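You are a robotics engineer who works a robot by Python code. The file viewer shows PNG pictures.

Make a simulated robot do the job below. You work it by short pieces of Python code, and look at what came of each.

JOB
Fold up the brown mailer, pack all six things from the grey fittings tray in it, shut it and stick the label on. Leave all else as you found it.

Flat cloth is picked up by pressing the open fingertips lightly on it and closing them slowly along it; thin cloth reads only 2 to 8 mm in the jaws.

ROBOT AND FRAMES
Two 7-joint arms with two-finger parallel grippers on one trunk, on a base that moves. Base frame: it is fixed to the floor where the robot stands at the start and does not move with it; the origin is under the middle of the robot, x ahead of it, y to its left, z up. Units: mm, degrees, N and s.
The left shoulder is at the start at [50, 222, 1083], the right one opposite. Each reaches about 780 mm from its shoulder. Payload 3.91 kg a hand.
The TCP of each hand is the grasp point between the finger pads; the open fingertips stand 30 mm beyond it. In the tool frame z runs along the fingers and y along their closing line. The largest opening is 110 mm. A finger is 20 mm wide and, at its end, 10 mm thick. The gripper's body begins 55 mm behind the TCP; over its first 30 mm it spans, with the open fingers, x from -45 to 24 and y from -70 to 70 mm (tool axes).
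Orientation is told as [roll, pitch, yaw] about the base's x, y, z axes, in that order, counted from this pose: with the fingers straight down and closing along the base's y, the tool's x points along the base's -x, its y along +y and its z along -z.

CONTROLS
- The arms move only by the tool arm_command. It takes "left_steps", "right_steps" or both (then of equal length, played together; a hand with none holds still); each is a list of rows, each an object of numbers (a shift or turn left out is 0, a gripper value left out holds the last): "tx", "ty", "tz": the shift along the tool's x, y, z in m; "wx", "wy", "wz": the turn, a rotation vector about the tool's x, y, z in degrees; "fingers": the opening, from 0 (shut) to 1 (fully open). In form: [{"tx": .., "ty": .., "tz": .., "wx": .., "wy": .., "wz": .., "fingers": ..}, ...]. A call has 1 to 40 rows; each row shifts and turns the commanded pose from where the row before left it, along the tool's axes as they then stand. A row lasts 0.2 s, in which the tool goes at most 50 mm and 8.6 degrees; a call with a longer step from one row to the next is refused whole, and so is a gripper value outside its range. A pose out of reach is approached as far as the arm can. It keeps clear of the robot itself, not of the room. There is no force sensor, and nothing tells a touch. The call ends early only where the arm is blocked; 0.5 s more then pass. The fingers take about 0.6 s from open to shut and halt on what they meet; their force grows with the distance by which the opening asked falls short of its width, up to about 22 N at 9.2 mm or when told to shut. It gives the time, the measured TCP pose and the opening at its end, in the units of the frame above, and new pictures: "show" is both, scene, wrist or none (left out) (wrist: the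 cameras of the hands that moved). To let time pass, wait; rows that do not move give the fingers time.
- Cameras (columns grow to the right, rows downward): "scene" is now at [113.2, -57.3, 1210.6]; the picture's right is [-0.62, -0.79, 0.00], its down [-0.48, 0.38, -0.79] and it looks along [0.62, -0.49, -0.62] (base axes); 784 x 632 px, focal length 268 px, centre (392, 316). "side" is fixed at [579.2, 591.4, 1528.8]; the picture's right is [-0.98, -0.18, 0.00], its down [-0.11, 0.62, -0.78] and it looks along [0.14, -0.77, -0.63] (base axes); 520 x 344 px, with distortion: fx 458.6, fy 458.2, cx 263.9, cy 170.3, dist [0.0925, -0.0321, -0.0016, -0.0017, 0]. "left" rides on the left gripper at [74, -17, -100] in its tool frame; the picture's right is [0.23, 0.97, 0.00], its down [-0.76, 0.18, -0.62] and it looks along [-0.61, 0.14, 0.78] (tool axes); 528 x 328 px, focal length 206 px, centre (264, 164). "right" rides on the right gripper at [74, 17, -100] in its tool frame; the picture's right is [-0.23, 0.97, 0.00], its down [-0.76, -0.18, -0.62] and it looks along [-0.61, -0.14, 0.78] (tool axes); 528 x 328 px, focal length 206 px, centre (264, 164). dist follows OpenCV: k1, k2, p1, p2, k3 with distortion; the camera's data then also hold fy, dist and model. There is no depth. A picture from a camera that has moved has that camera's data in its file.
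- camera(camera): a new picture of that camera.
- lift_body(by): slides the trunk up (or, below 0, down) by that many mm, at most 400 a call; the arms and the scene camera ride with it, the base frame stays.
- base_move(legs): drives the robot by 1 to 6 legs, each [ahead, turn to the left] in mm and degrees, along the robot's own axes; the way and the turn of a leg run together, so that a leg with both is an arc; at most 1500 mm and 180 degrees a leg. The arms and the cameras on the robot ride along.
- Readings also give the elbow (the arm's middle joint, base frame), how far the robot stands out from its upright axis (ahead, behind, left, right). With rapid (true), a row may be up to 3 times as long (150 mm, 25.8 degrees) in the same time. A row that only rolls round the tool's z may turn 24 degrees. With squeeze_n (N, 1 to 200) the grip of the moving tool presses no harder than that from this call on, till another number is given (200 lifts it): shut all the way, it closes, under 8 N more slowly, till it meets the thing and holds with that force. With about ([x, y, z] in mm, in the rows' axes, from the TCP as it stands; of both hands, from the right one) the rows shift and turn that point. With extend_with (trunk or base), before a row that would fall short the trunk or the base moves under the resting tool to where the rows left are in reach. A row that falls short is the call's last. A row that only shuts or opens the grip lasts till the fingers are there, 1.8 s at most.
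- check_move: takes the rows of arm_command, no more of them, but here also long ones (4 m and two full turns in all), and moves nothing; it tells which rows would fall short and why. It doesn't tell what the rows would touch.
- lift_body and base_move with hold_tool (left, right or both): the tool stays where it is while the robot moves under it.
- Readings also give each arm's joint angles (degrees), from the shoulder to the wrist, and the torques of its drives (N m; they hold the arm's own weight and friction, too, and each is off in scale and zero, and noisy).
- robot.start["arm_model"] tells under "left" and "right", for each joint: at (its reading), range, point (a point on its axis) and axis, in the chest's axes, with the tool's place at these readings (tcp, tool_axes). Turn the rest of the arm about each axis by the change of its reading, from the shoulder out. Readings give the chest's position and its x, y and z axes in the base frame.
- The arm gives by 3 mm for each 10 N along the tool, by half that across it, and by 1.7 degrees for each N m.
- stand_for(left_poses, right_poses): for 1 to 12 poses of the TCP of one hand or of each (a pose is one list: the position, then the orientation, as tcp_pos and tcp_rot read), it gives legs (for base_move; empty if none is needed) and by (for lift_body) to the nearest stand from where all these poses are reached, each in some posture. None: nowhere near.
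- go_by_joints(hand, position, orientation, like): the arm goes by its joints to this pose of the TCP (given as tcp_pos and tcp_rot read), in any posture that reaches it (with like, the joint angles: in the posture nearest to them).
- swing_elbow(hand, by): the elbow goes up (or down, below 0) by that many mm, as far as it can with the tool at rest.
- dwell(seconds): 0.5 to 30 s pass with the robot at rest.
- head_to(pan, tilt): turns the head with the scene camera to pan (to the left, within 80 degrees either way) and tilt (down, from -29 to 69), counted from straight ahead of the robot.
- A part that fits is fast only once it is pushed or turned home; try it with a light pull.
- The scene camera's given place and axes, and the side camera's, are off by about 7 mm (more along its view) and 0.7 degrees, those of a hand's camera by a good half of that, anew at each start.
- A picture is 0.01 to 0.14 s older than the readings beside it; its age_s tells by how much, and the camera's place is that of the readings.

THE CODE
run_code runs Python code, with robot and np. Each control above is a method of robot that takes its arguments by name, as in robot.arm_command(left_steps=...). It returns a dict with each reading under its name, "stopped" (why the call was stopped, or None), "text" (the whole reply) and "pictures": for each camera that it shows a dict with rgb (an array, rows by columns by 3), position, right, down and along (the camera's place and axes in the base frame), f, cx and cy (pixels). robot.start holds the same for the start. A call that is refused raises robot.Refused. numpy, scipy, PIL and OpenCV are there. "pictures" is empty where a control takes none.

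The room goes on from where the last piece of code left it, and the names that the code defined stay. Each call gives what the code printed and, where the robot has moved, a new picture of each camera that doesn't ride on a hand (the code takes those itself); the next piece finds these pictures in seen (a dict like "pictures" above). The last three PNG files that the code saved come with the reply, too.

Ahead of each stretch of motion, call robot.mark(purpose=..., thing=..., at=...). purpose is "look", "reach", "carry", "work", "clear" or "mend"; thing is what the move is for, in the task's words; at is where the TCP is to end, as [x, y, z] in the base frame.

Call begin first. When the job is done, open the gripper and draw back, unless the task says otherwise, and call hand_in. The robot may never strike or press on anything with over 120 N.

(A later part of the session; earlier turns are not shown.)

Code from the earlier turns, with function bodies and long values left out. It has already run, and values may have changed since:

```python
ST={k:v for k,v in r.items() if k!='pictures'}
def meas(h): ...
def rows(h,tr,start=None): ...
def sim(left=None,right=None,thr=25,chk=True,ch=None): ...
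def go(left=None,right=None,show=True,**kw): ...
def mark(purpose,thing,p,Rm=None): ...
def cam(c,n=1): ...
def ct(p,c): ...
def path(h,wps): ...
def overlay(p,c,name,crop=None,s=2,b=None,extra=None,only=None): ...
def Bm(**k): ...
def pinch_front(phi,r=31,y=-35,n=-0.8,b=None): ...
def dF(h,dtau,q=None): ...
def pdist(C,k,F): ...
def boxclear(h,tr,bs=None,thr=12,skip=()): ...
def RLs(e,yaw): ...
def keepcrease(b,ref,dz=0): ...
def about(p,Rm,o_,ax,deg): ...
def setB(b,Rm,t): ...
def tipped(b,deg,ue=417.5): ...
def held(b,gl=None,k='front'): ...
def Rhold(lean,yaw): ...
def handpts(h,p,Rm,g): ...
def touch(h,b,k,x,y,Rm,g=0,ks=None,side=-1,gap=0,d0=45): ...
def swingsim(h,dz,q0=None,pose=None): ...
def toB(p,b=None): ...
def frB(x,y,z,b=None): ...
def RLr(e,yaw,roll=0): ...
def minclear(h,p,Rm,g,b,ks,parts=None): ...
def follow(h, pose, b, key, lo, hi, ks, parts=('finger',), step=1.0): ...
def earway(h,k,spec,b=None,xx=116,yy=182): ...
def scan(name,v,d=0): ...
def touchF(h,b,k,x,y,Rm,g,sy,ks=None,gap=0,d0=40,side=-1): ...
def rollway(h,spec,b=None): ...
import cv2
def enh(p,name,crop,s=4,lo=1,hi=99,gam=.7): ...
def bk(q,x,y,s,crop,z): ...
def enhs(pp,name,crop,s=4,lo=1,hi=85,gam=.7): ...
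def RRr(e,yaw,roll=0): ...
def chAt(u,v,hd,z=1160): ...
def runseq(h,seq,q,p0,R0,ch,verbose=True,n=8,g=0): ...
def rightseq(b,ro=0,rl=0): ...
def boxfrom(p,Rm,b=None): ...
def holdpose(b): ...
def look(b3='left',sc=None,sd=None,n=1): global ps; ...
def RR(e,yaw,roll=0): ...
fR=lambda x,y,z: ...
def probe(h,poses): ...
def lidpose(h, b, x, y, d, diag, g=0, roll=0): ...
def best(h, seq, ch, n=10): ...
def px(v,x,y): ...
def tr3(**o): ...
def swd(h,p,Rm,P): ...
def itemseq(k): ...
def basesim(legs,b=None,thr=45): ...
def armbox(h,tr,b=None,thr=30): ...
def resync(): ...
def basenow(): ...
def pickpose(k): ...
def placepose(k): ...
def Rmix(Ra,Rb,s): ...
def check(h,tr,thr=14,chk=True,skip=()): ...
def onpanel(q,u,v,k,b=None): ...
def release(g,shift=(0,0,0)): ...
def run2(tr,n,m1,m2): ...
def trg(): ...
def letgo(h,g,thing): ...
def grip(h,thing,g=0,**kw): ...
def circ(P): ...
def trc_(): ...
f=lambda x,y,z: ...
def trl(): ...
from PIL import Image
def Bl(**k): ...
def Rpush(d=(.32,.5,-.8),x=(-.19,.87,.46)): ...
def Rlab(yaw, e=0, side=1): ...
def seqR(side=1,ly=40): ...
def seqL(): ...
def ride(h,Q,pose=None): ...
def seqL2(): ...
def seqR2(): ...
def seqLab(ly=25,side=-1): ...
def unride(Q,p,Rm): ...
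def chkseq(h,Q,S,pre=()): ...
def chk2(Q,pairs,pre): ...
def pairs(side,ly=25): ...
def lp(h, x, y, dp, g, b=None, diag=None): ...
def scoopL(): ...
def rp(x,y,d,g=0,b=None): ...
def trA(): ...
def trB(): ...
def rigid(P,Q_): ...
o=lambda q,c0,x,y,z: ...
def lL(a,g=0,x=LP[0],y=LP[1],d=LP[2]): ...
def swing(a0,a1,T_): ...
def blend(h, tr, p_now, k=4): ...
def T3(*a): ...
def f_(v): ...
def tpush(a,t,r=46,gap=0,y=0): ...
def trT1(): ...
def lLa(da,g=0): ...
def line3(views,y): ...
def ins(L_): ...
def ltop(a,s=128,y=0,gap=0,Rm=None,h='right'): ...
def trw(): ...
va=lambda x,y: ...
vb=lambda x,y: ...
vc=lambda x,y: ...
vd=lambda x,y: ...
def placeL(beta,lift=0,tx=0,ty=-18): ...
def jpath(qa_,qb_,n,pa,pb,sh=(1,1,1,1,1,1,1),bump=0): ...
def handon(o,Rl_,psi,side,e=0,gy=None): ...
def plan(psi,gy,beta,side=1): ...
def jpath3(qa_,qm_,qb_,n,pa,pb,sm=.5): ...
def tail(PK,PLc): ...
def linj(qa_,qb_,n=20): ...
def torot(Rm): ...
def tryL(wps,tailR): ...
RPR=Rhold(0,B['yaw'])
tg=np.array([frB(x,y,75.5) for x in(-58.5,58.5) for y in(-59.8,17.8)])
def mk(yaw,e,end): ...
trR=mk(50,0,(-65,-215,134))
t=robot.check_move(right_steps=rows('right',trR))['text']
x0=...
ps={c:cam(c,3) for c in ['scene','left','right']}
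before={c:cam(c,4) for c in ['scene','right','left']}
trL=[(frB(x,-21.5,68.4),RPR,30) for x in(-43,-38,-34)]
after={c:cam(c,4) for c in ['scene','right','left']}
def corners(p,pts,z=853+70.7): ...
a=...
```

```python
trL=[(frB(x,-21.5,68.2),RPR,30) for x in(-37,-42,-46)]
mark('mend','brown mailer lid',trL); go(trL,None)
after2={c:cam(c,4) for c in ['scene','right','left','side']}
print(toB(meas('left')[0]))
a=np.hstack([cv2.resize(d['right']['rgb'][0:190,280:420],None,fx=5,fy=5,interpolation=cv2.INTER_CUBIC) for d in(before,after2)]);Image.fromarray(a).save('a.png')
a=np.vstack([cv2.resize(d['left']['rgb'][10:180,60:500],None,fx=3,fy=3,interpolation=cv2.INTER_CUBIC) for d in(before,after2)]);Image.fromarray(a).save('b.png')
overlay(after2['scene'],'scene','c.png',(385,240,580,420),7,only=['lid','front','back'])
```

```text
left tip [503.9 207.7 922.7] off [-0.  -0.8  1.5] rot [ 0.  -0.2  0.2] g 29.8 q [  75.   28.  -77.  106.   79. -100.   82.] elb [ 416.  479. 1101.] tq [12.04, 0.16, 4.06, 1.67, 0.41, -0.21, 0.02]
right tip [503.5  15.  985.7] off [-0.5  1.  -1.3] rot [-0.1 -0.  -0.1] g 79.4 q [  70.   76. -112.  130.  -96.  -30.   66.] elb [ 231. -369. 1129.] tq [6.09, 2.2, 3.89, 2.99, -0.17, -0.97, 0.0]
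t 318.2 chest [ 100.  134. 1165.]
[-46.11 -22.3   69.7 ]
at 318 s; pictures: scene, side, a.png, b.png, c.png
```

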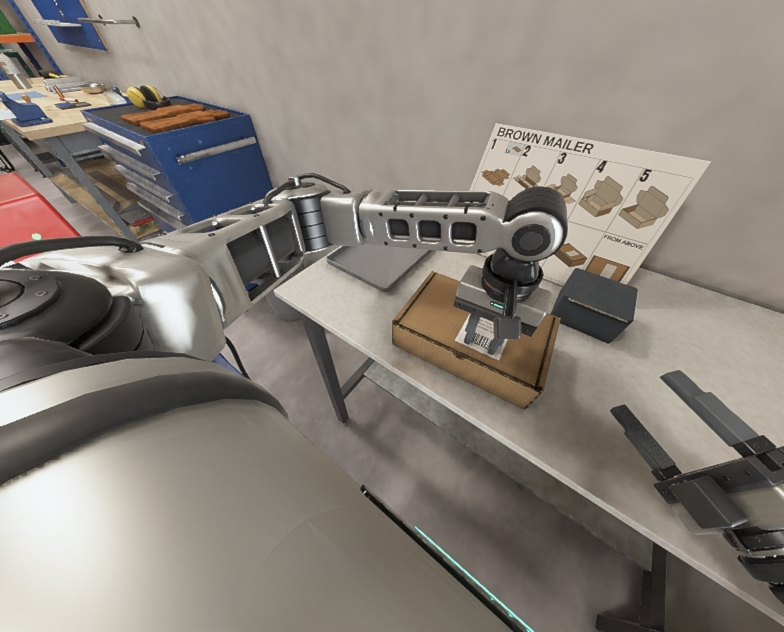

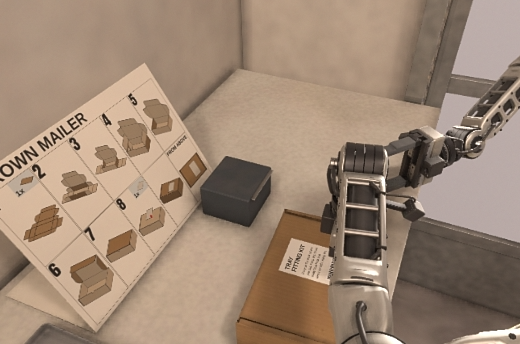

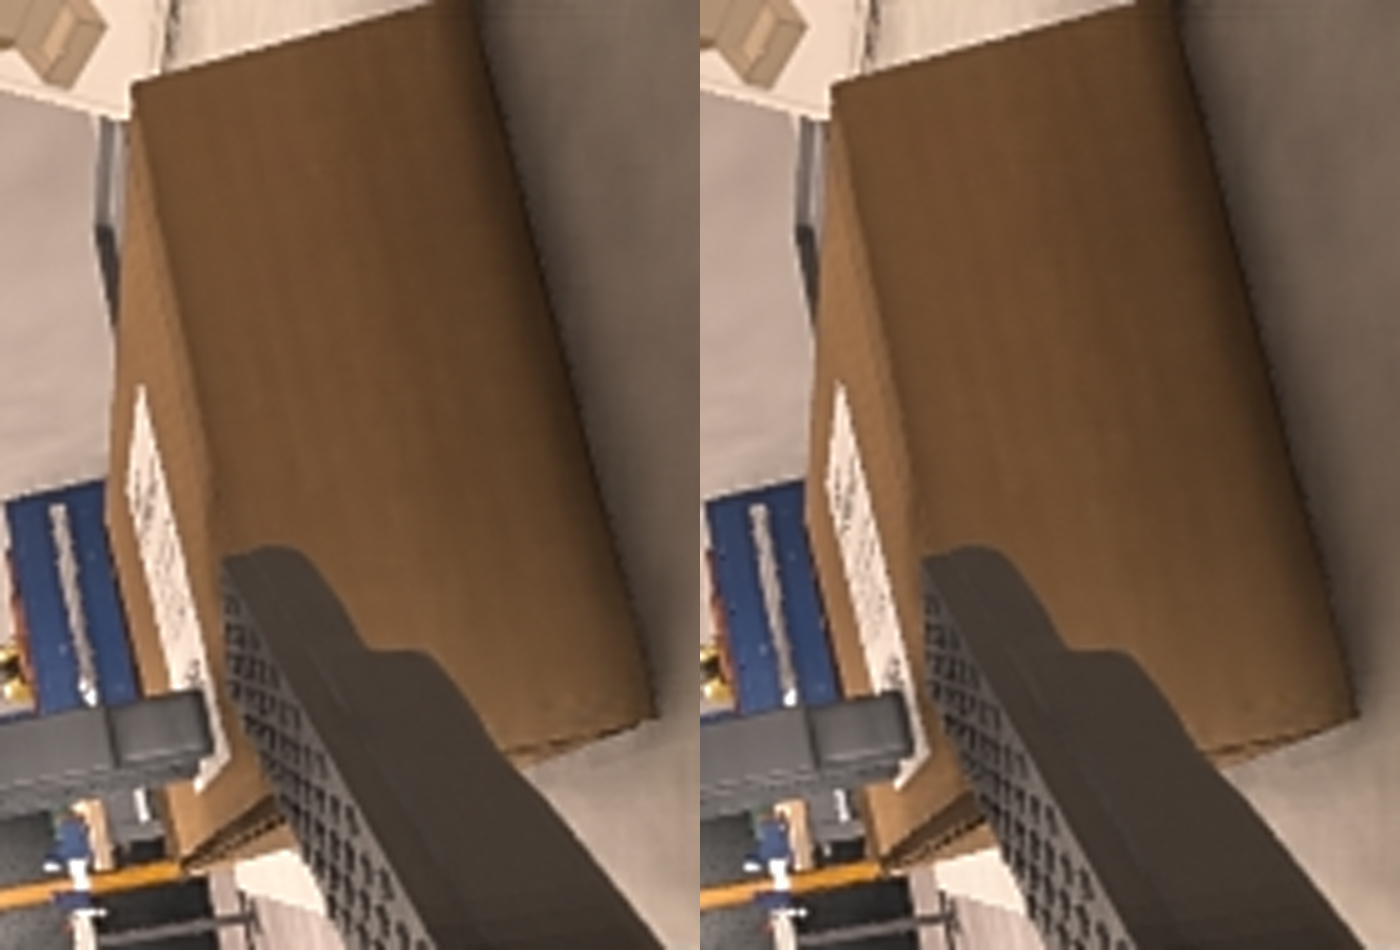

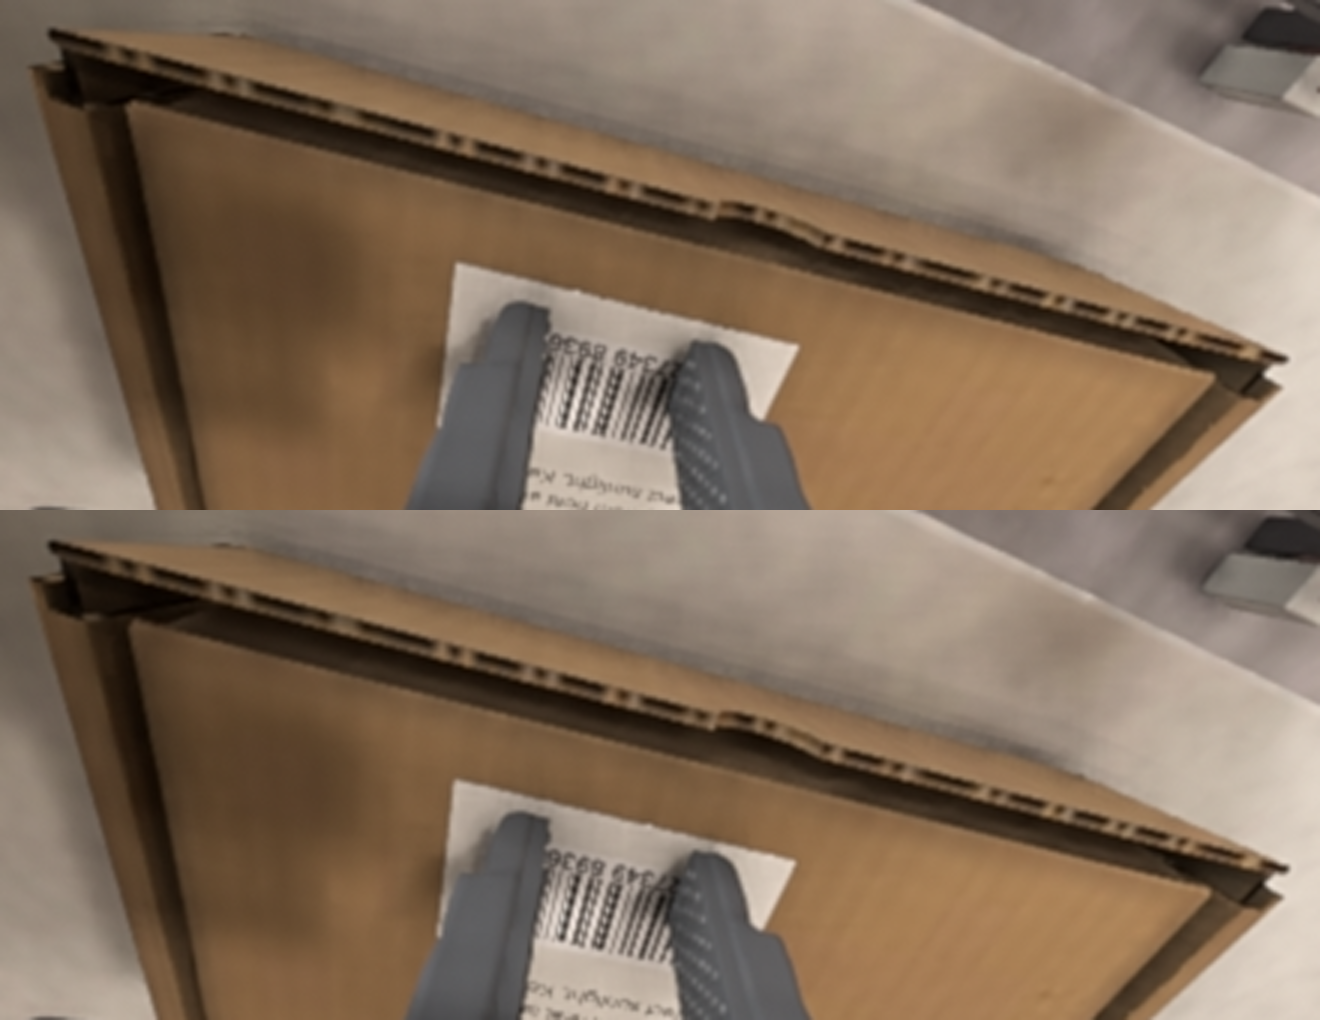

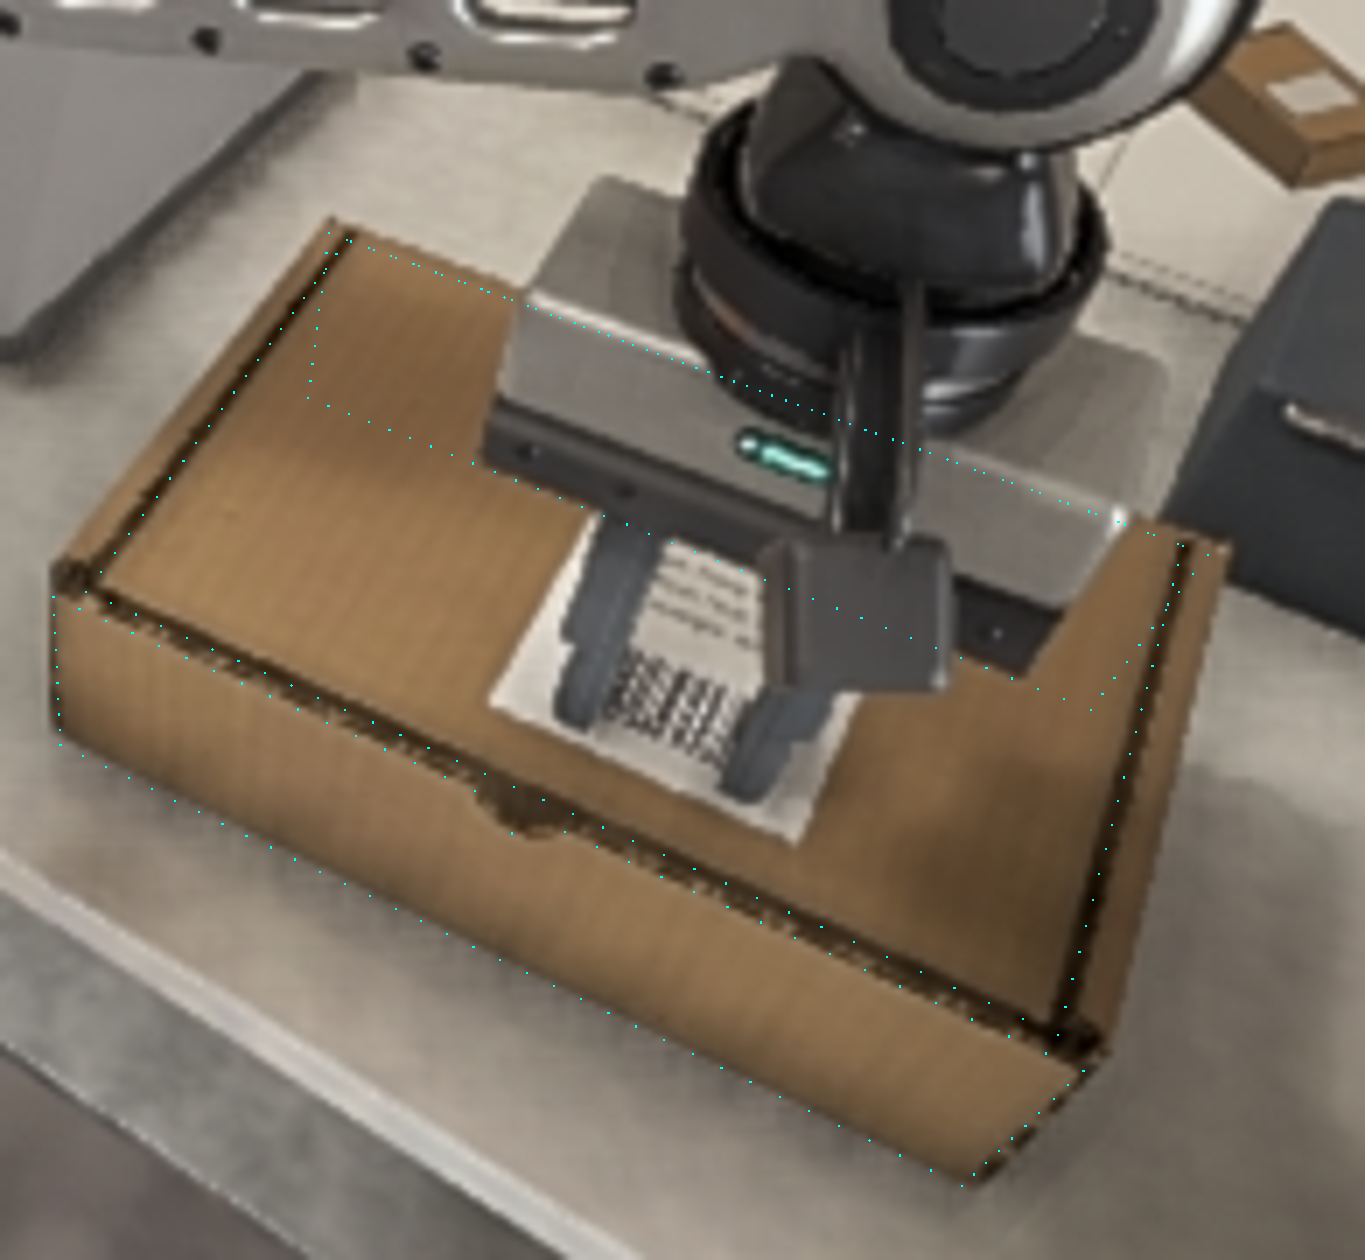

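```python
trL=path('left',[(0.5,frB(-46,-20,92),RPR,30),(0.6,frB(-48,45,150),RPR,52),(0.9,frB(-50,205,175),RPR,88)])
for t in trL: print(toB(t[0]).round(0),round(t[2]))
sim(trL,None)
t=robot.check_move(left_steps=rows('left',trL))['text']
if 'every row' in t:
    mark('clear','brown mailer',trL); go(trL,None)
    ps={c:cam(c,4) for c in ['scene','right','left','side']}
    overlay(ps['scene'],'scene','a.png',(375,240,580,420),6.5,only=[])
    overlay(ps['side'],'side','b.png',(200,180,400,344),6.5,only=[])
    overlay(ps['right'],'right','c.png',(230,0,430,200),6,only=[])
```

```text
[-46. -21.  74.] 30
[-46. -21.  86.] 30
[-46. -17. 100.] 34
[-47.   3. 122.] 41
[-48.  31. 143.] 48
[-48.  61. 154.] 56
[-49. 102. 162.] 64
[-49. 147. 169.] 72
[-50. 185. 173.] 80
[-50. 205. 175.] 88
n 10 near {} hands (np.float64(119.6), 'body', 'finger', 0)
left q [  81.   67.  -63.  115.   95. -109.   54.] elbow [ 282.  624. 1154.] max step 46 0.0
every row is in reach
left tip [ 477.   432.9 1028.6] off [-0.8 -0.6  0.6] rot [ 0.1  0.1 -0.1] g 87.9 q [  87.   68.  -69.  116.   97. -107.   54.] elb [ 280.  627. 1160.] tq [10.46, -0.04, 4.59, -0.35, -0.05, -0.2, 0.11]
right tip [503.3  14.4 985.6] off [-0.7  0.3 -1.4] rot [-0.1 -0.  -0.1] g 79.4 q [  70.   76. -112.  130.  -95.  -29.   66.] elb [ 233. -373. 1125.] tq [5.74, 1.72, 3.93, 2.89, -0.14, -0.93, -0.04]
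t 320.8 chest [ 100.  135. 1164.]
at 321 s; pictures: scene, side, a.png, b.png, c.png
```

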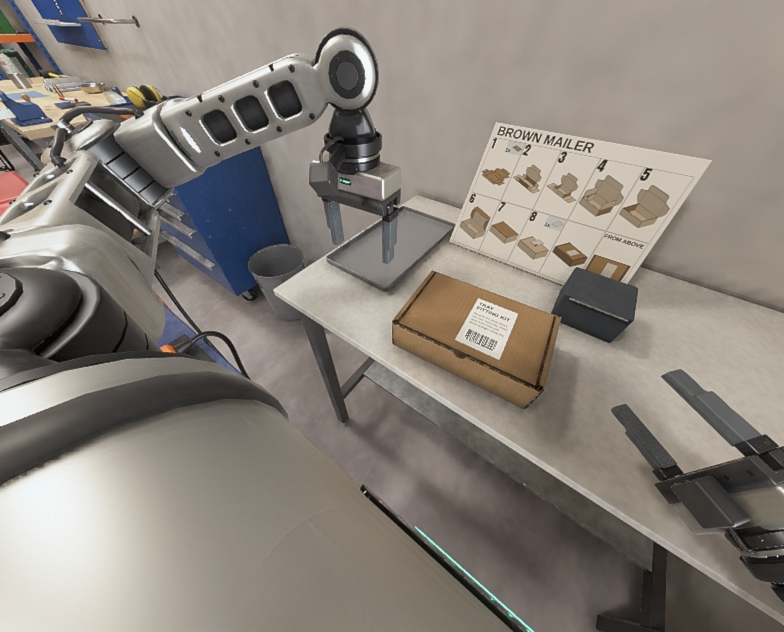

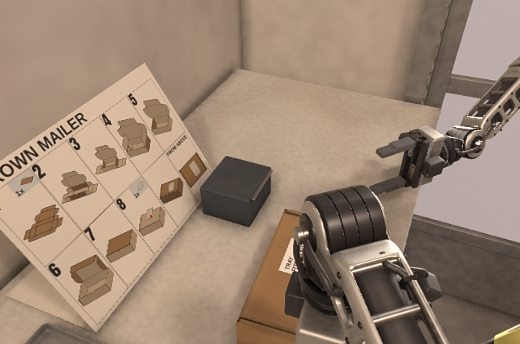

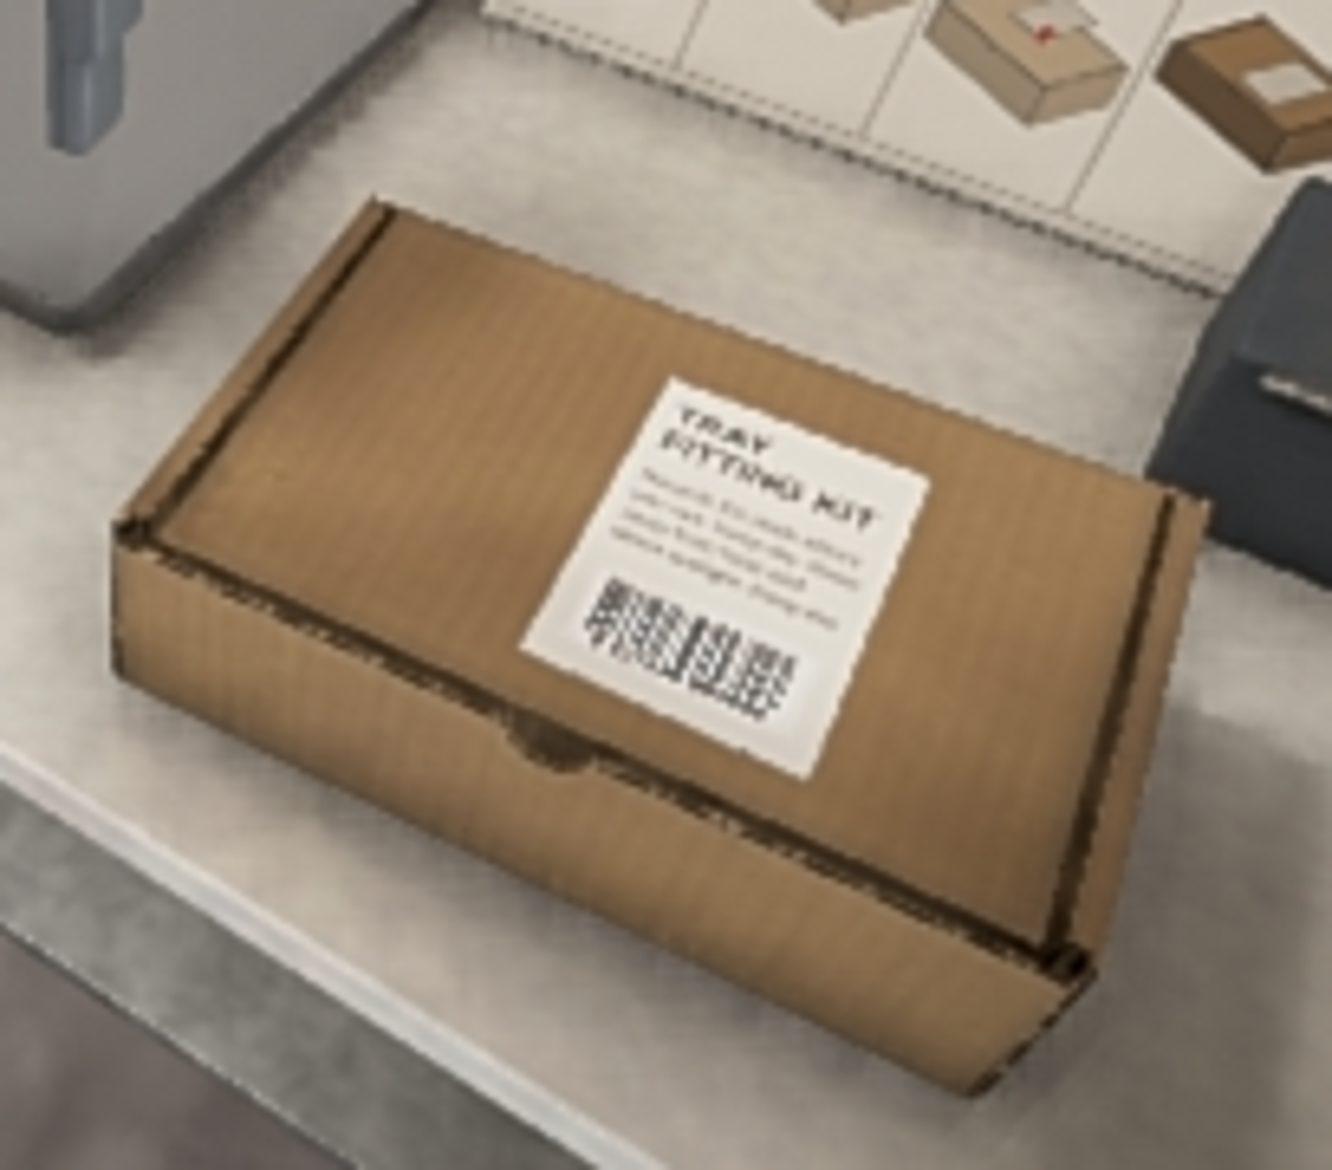

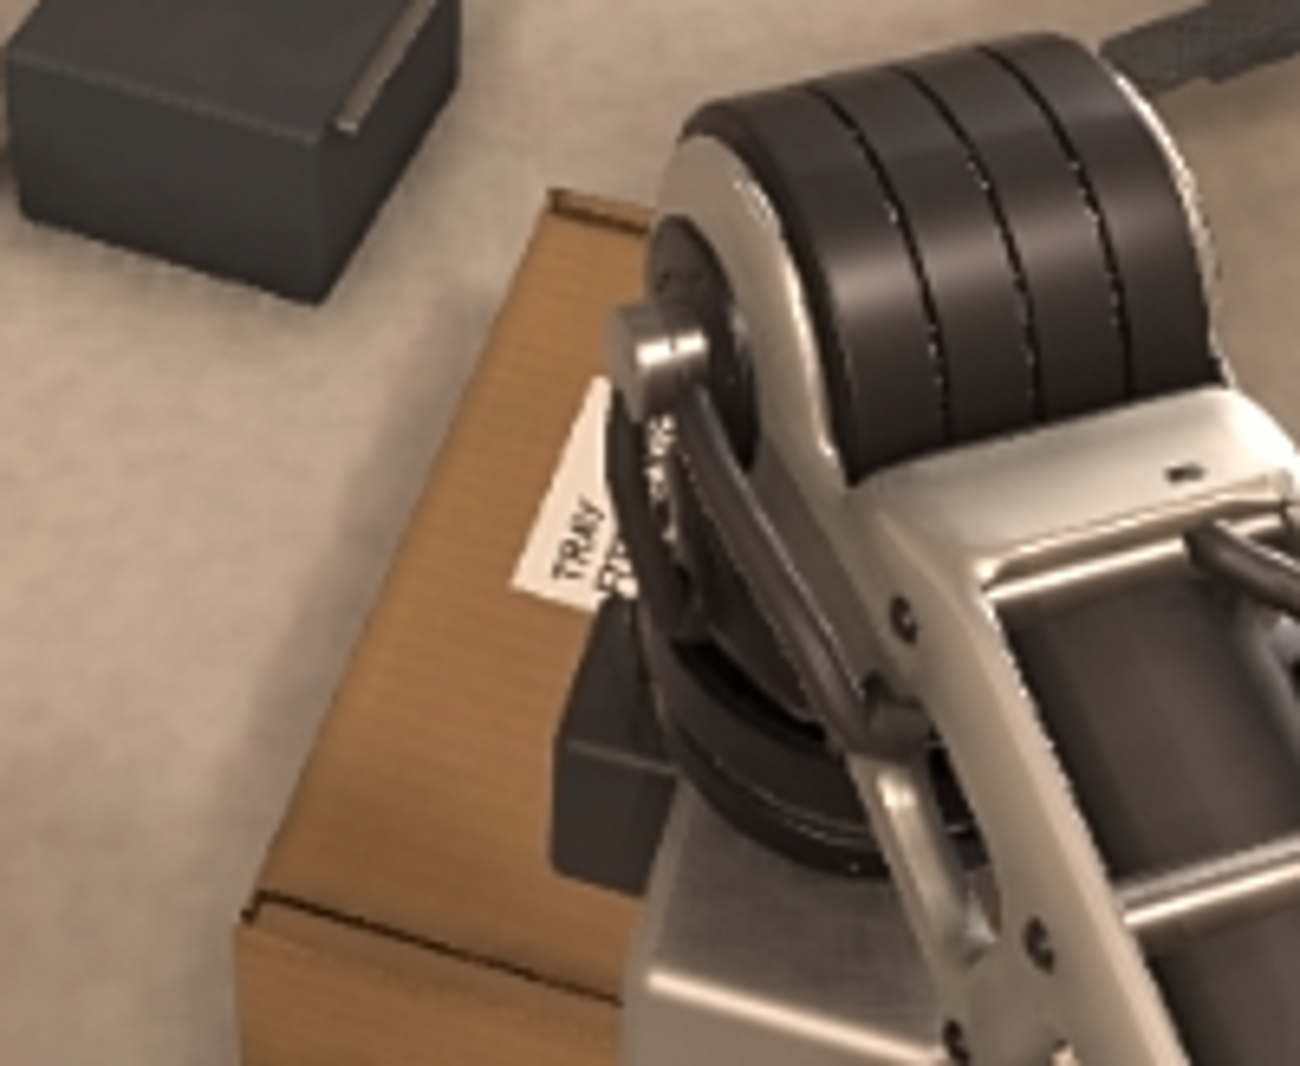

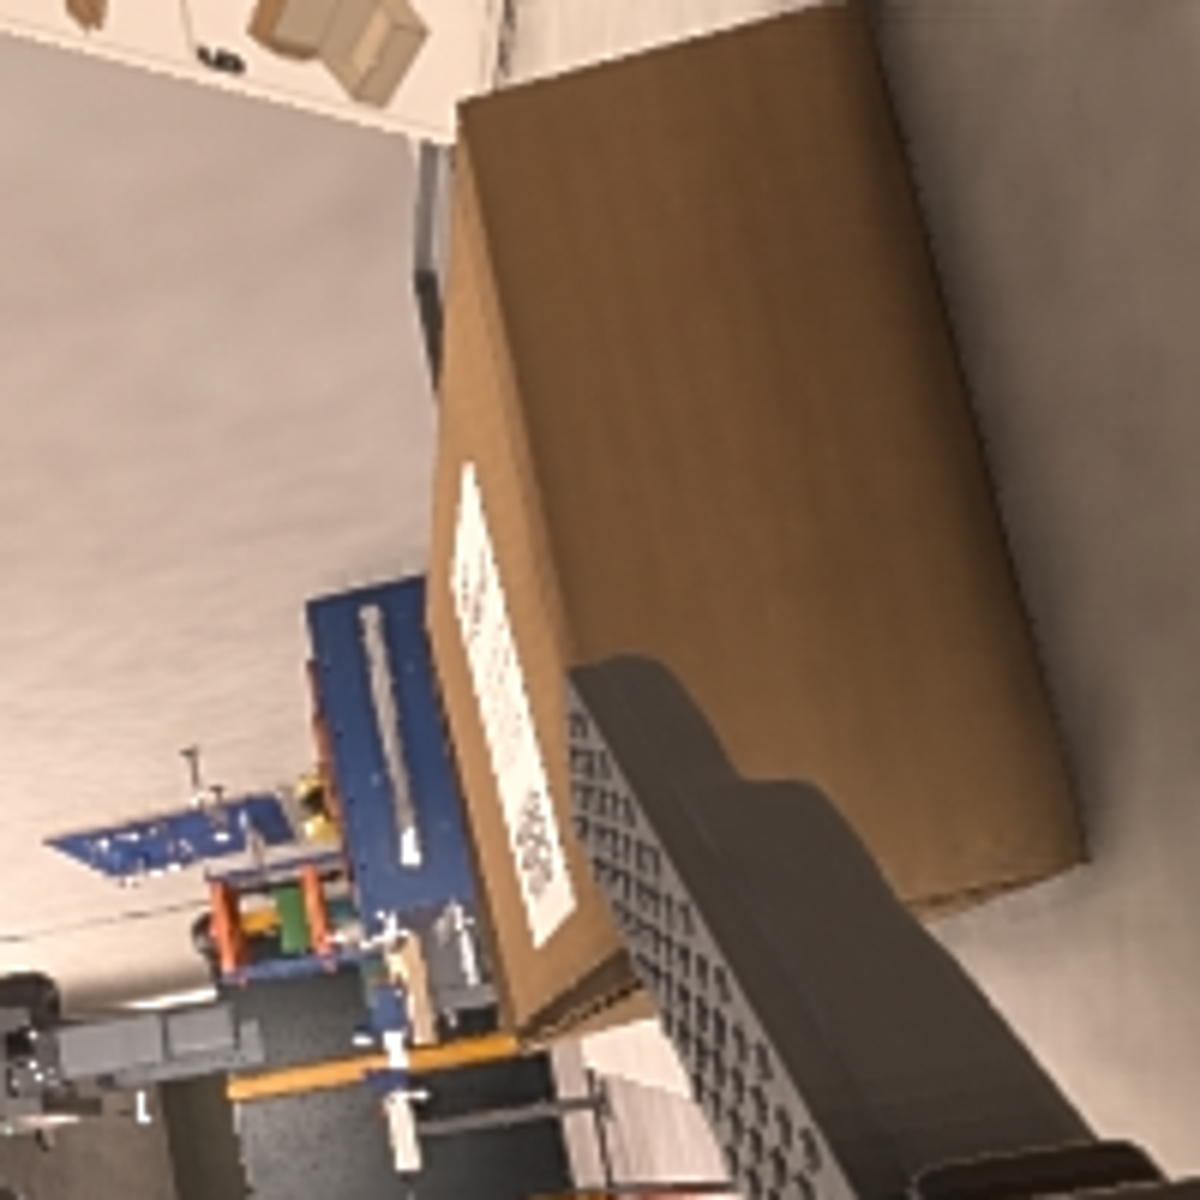

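```python
p1=cam('scene',4)
robot.dwell(seconds=3)
p2=cam('scene',4);sd=cam('side',3)
d=np.abs(p1['rgb'][260:415,385:570].astype(float)-p2['rgb'][260:415,385:570]).mean(2);print('diff',d.mean().round(2),np.percentile(d,99.5).round(1))
q=ct(p2,'scene')
C=np.array([bk(q,x,y,6.5,(375,240),853+z) for x,y,z in((672,377,72.5),(931,480,72.5),(808,780,70.5),(521,645,70.5))]);print(C,C.mean(0))
s0=robot.start['pictures']['side']['rgb']
Image.fromarray(np.vstack([s0,sd['rgb']])).resize((1040,1376),Image.BICUBIC).save('a.png')
Image.fromarray(cam('left',2)['rgb']).resize((1320,820),Image.BICUBIC).save('b.png')
```

```text
diff 0.85 12.3
[[ 54.6  16.3  72.5]
 [ 52.4 -60.1  72.5]
 [-62.8 -57.9  70.5]
 [-60.3  18.2  70.5]] [ -4.02 -20.87  71.5 ]
at 324 s; pictures: scene, side, a.png, b.png
```

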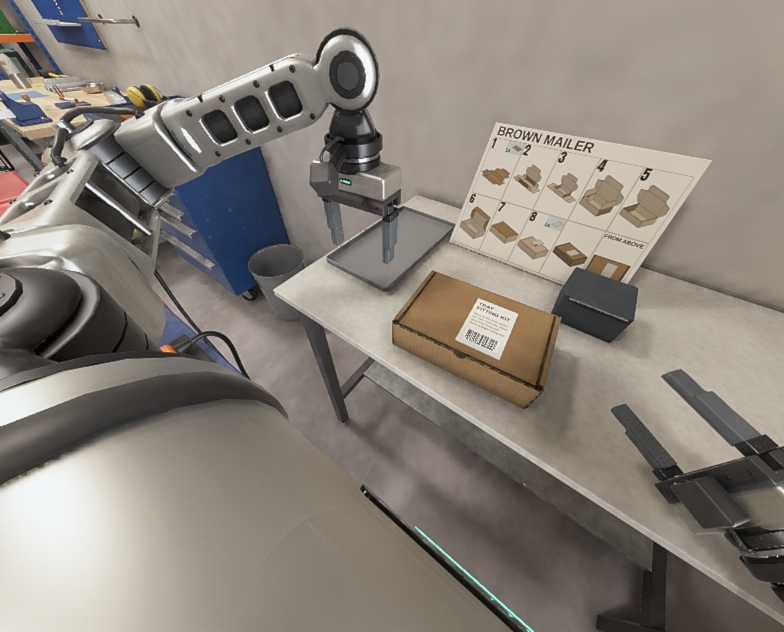

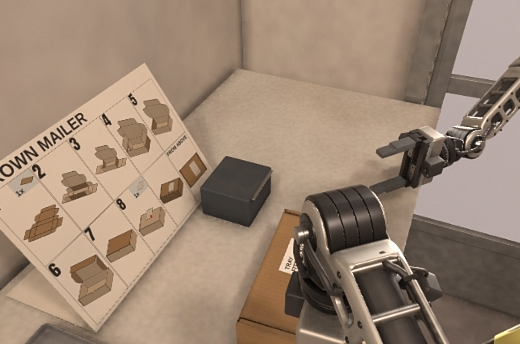

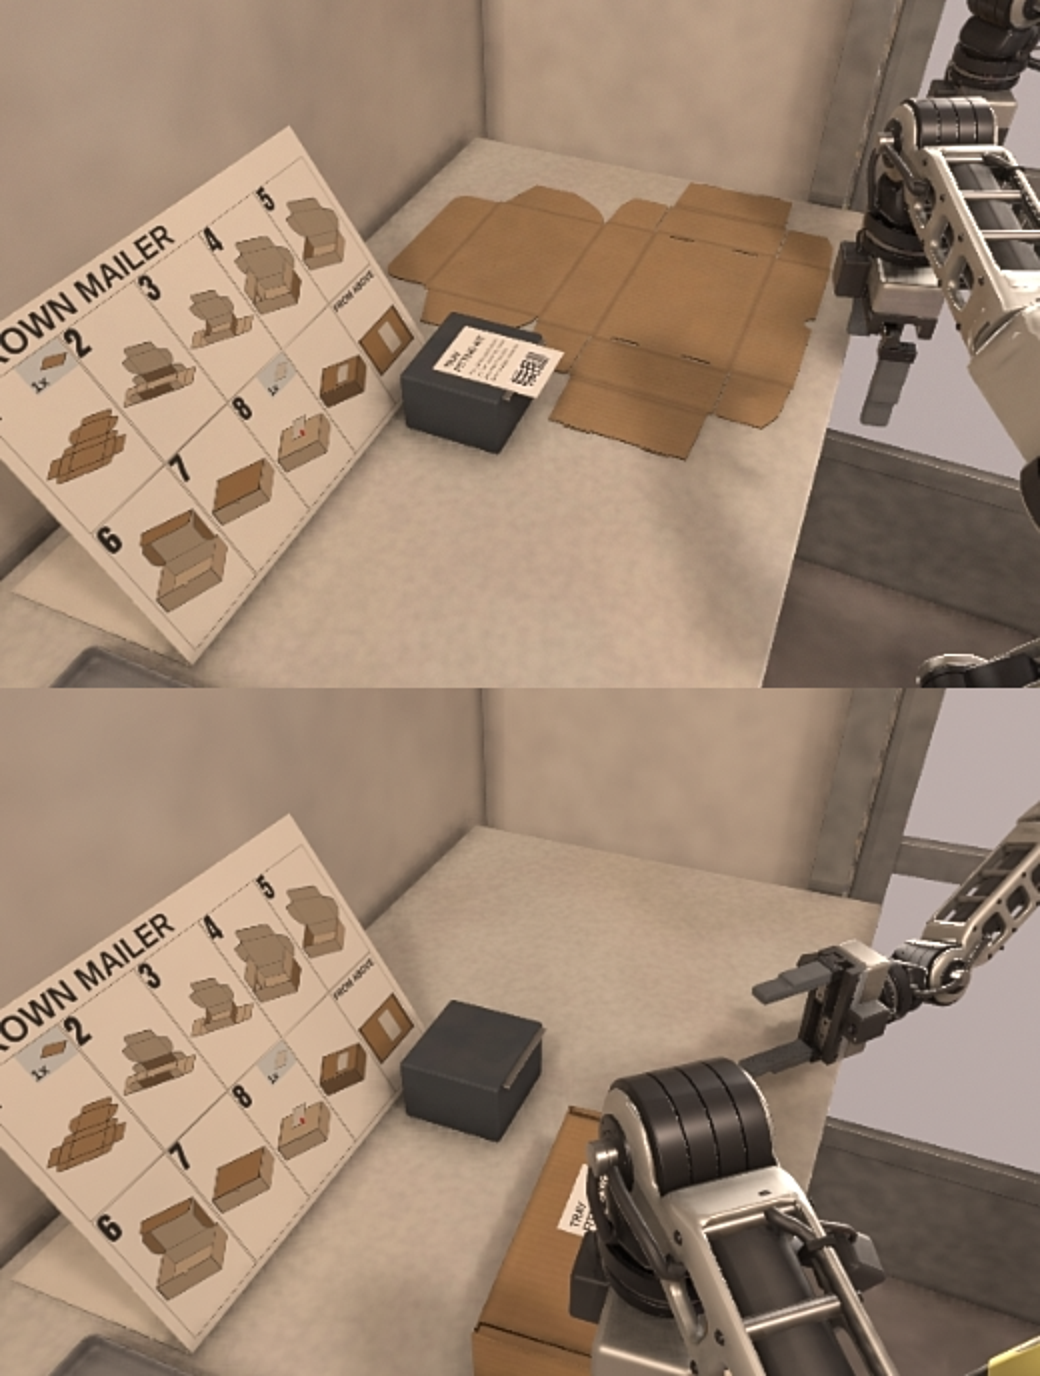

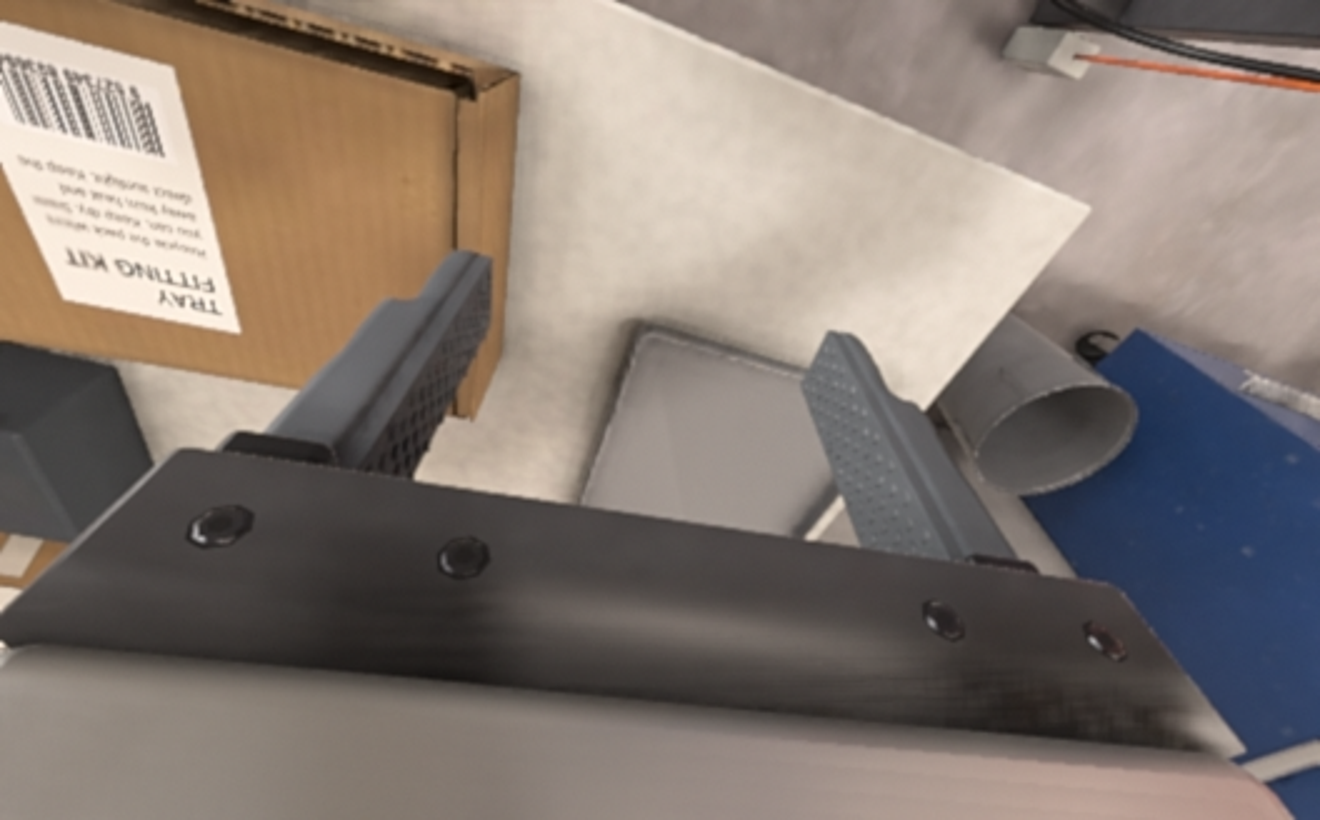

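Request:
hand_in()

```text
Handed in.
```

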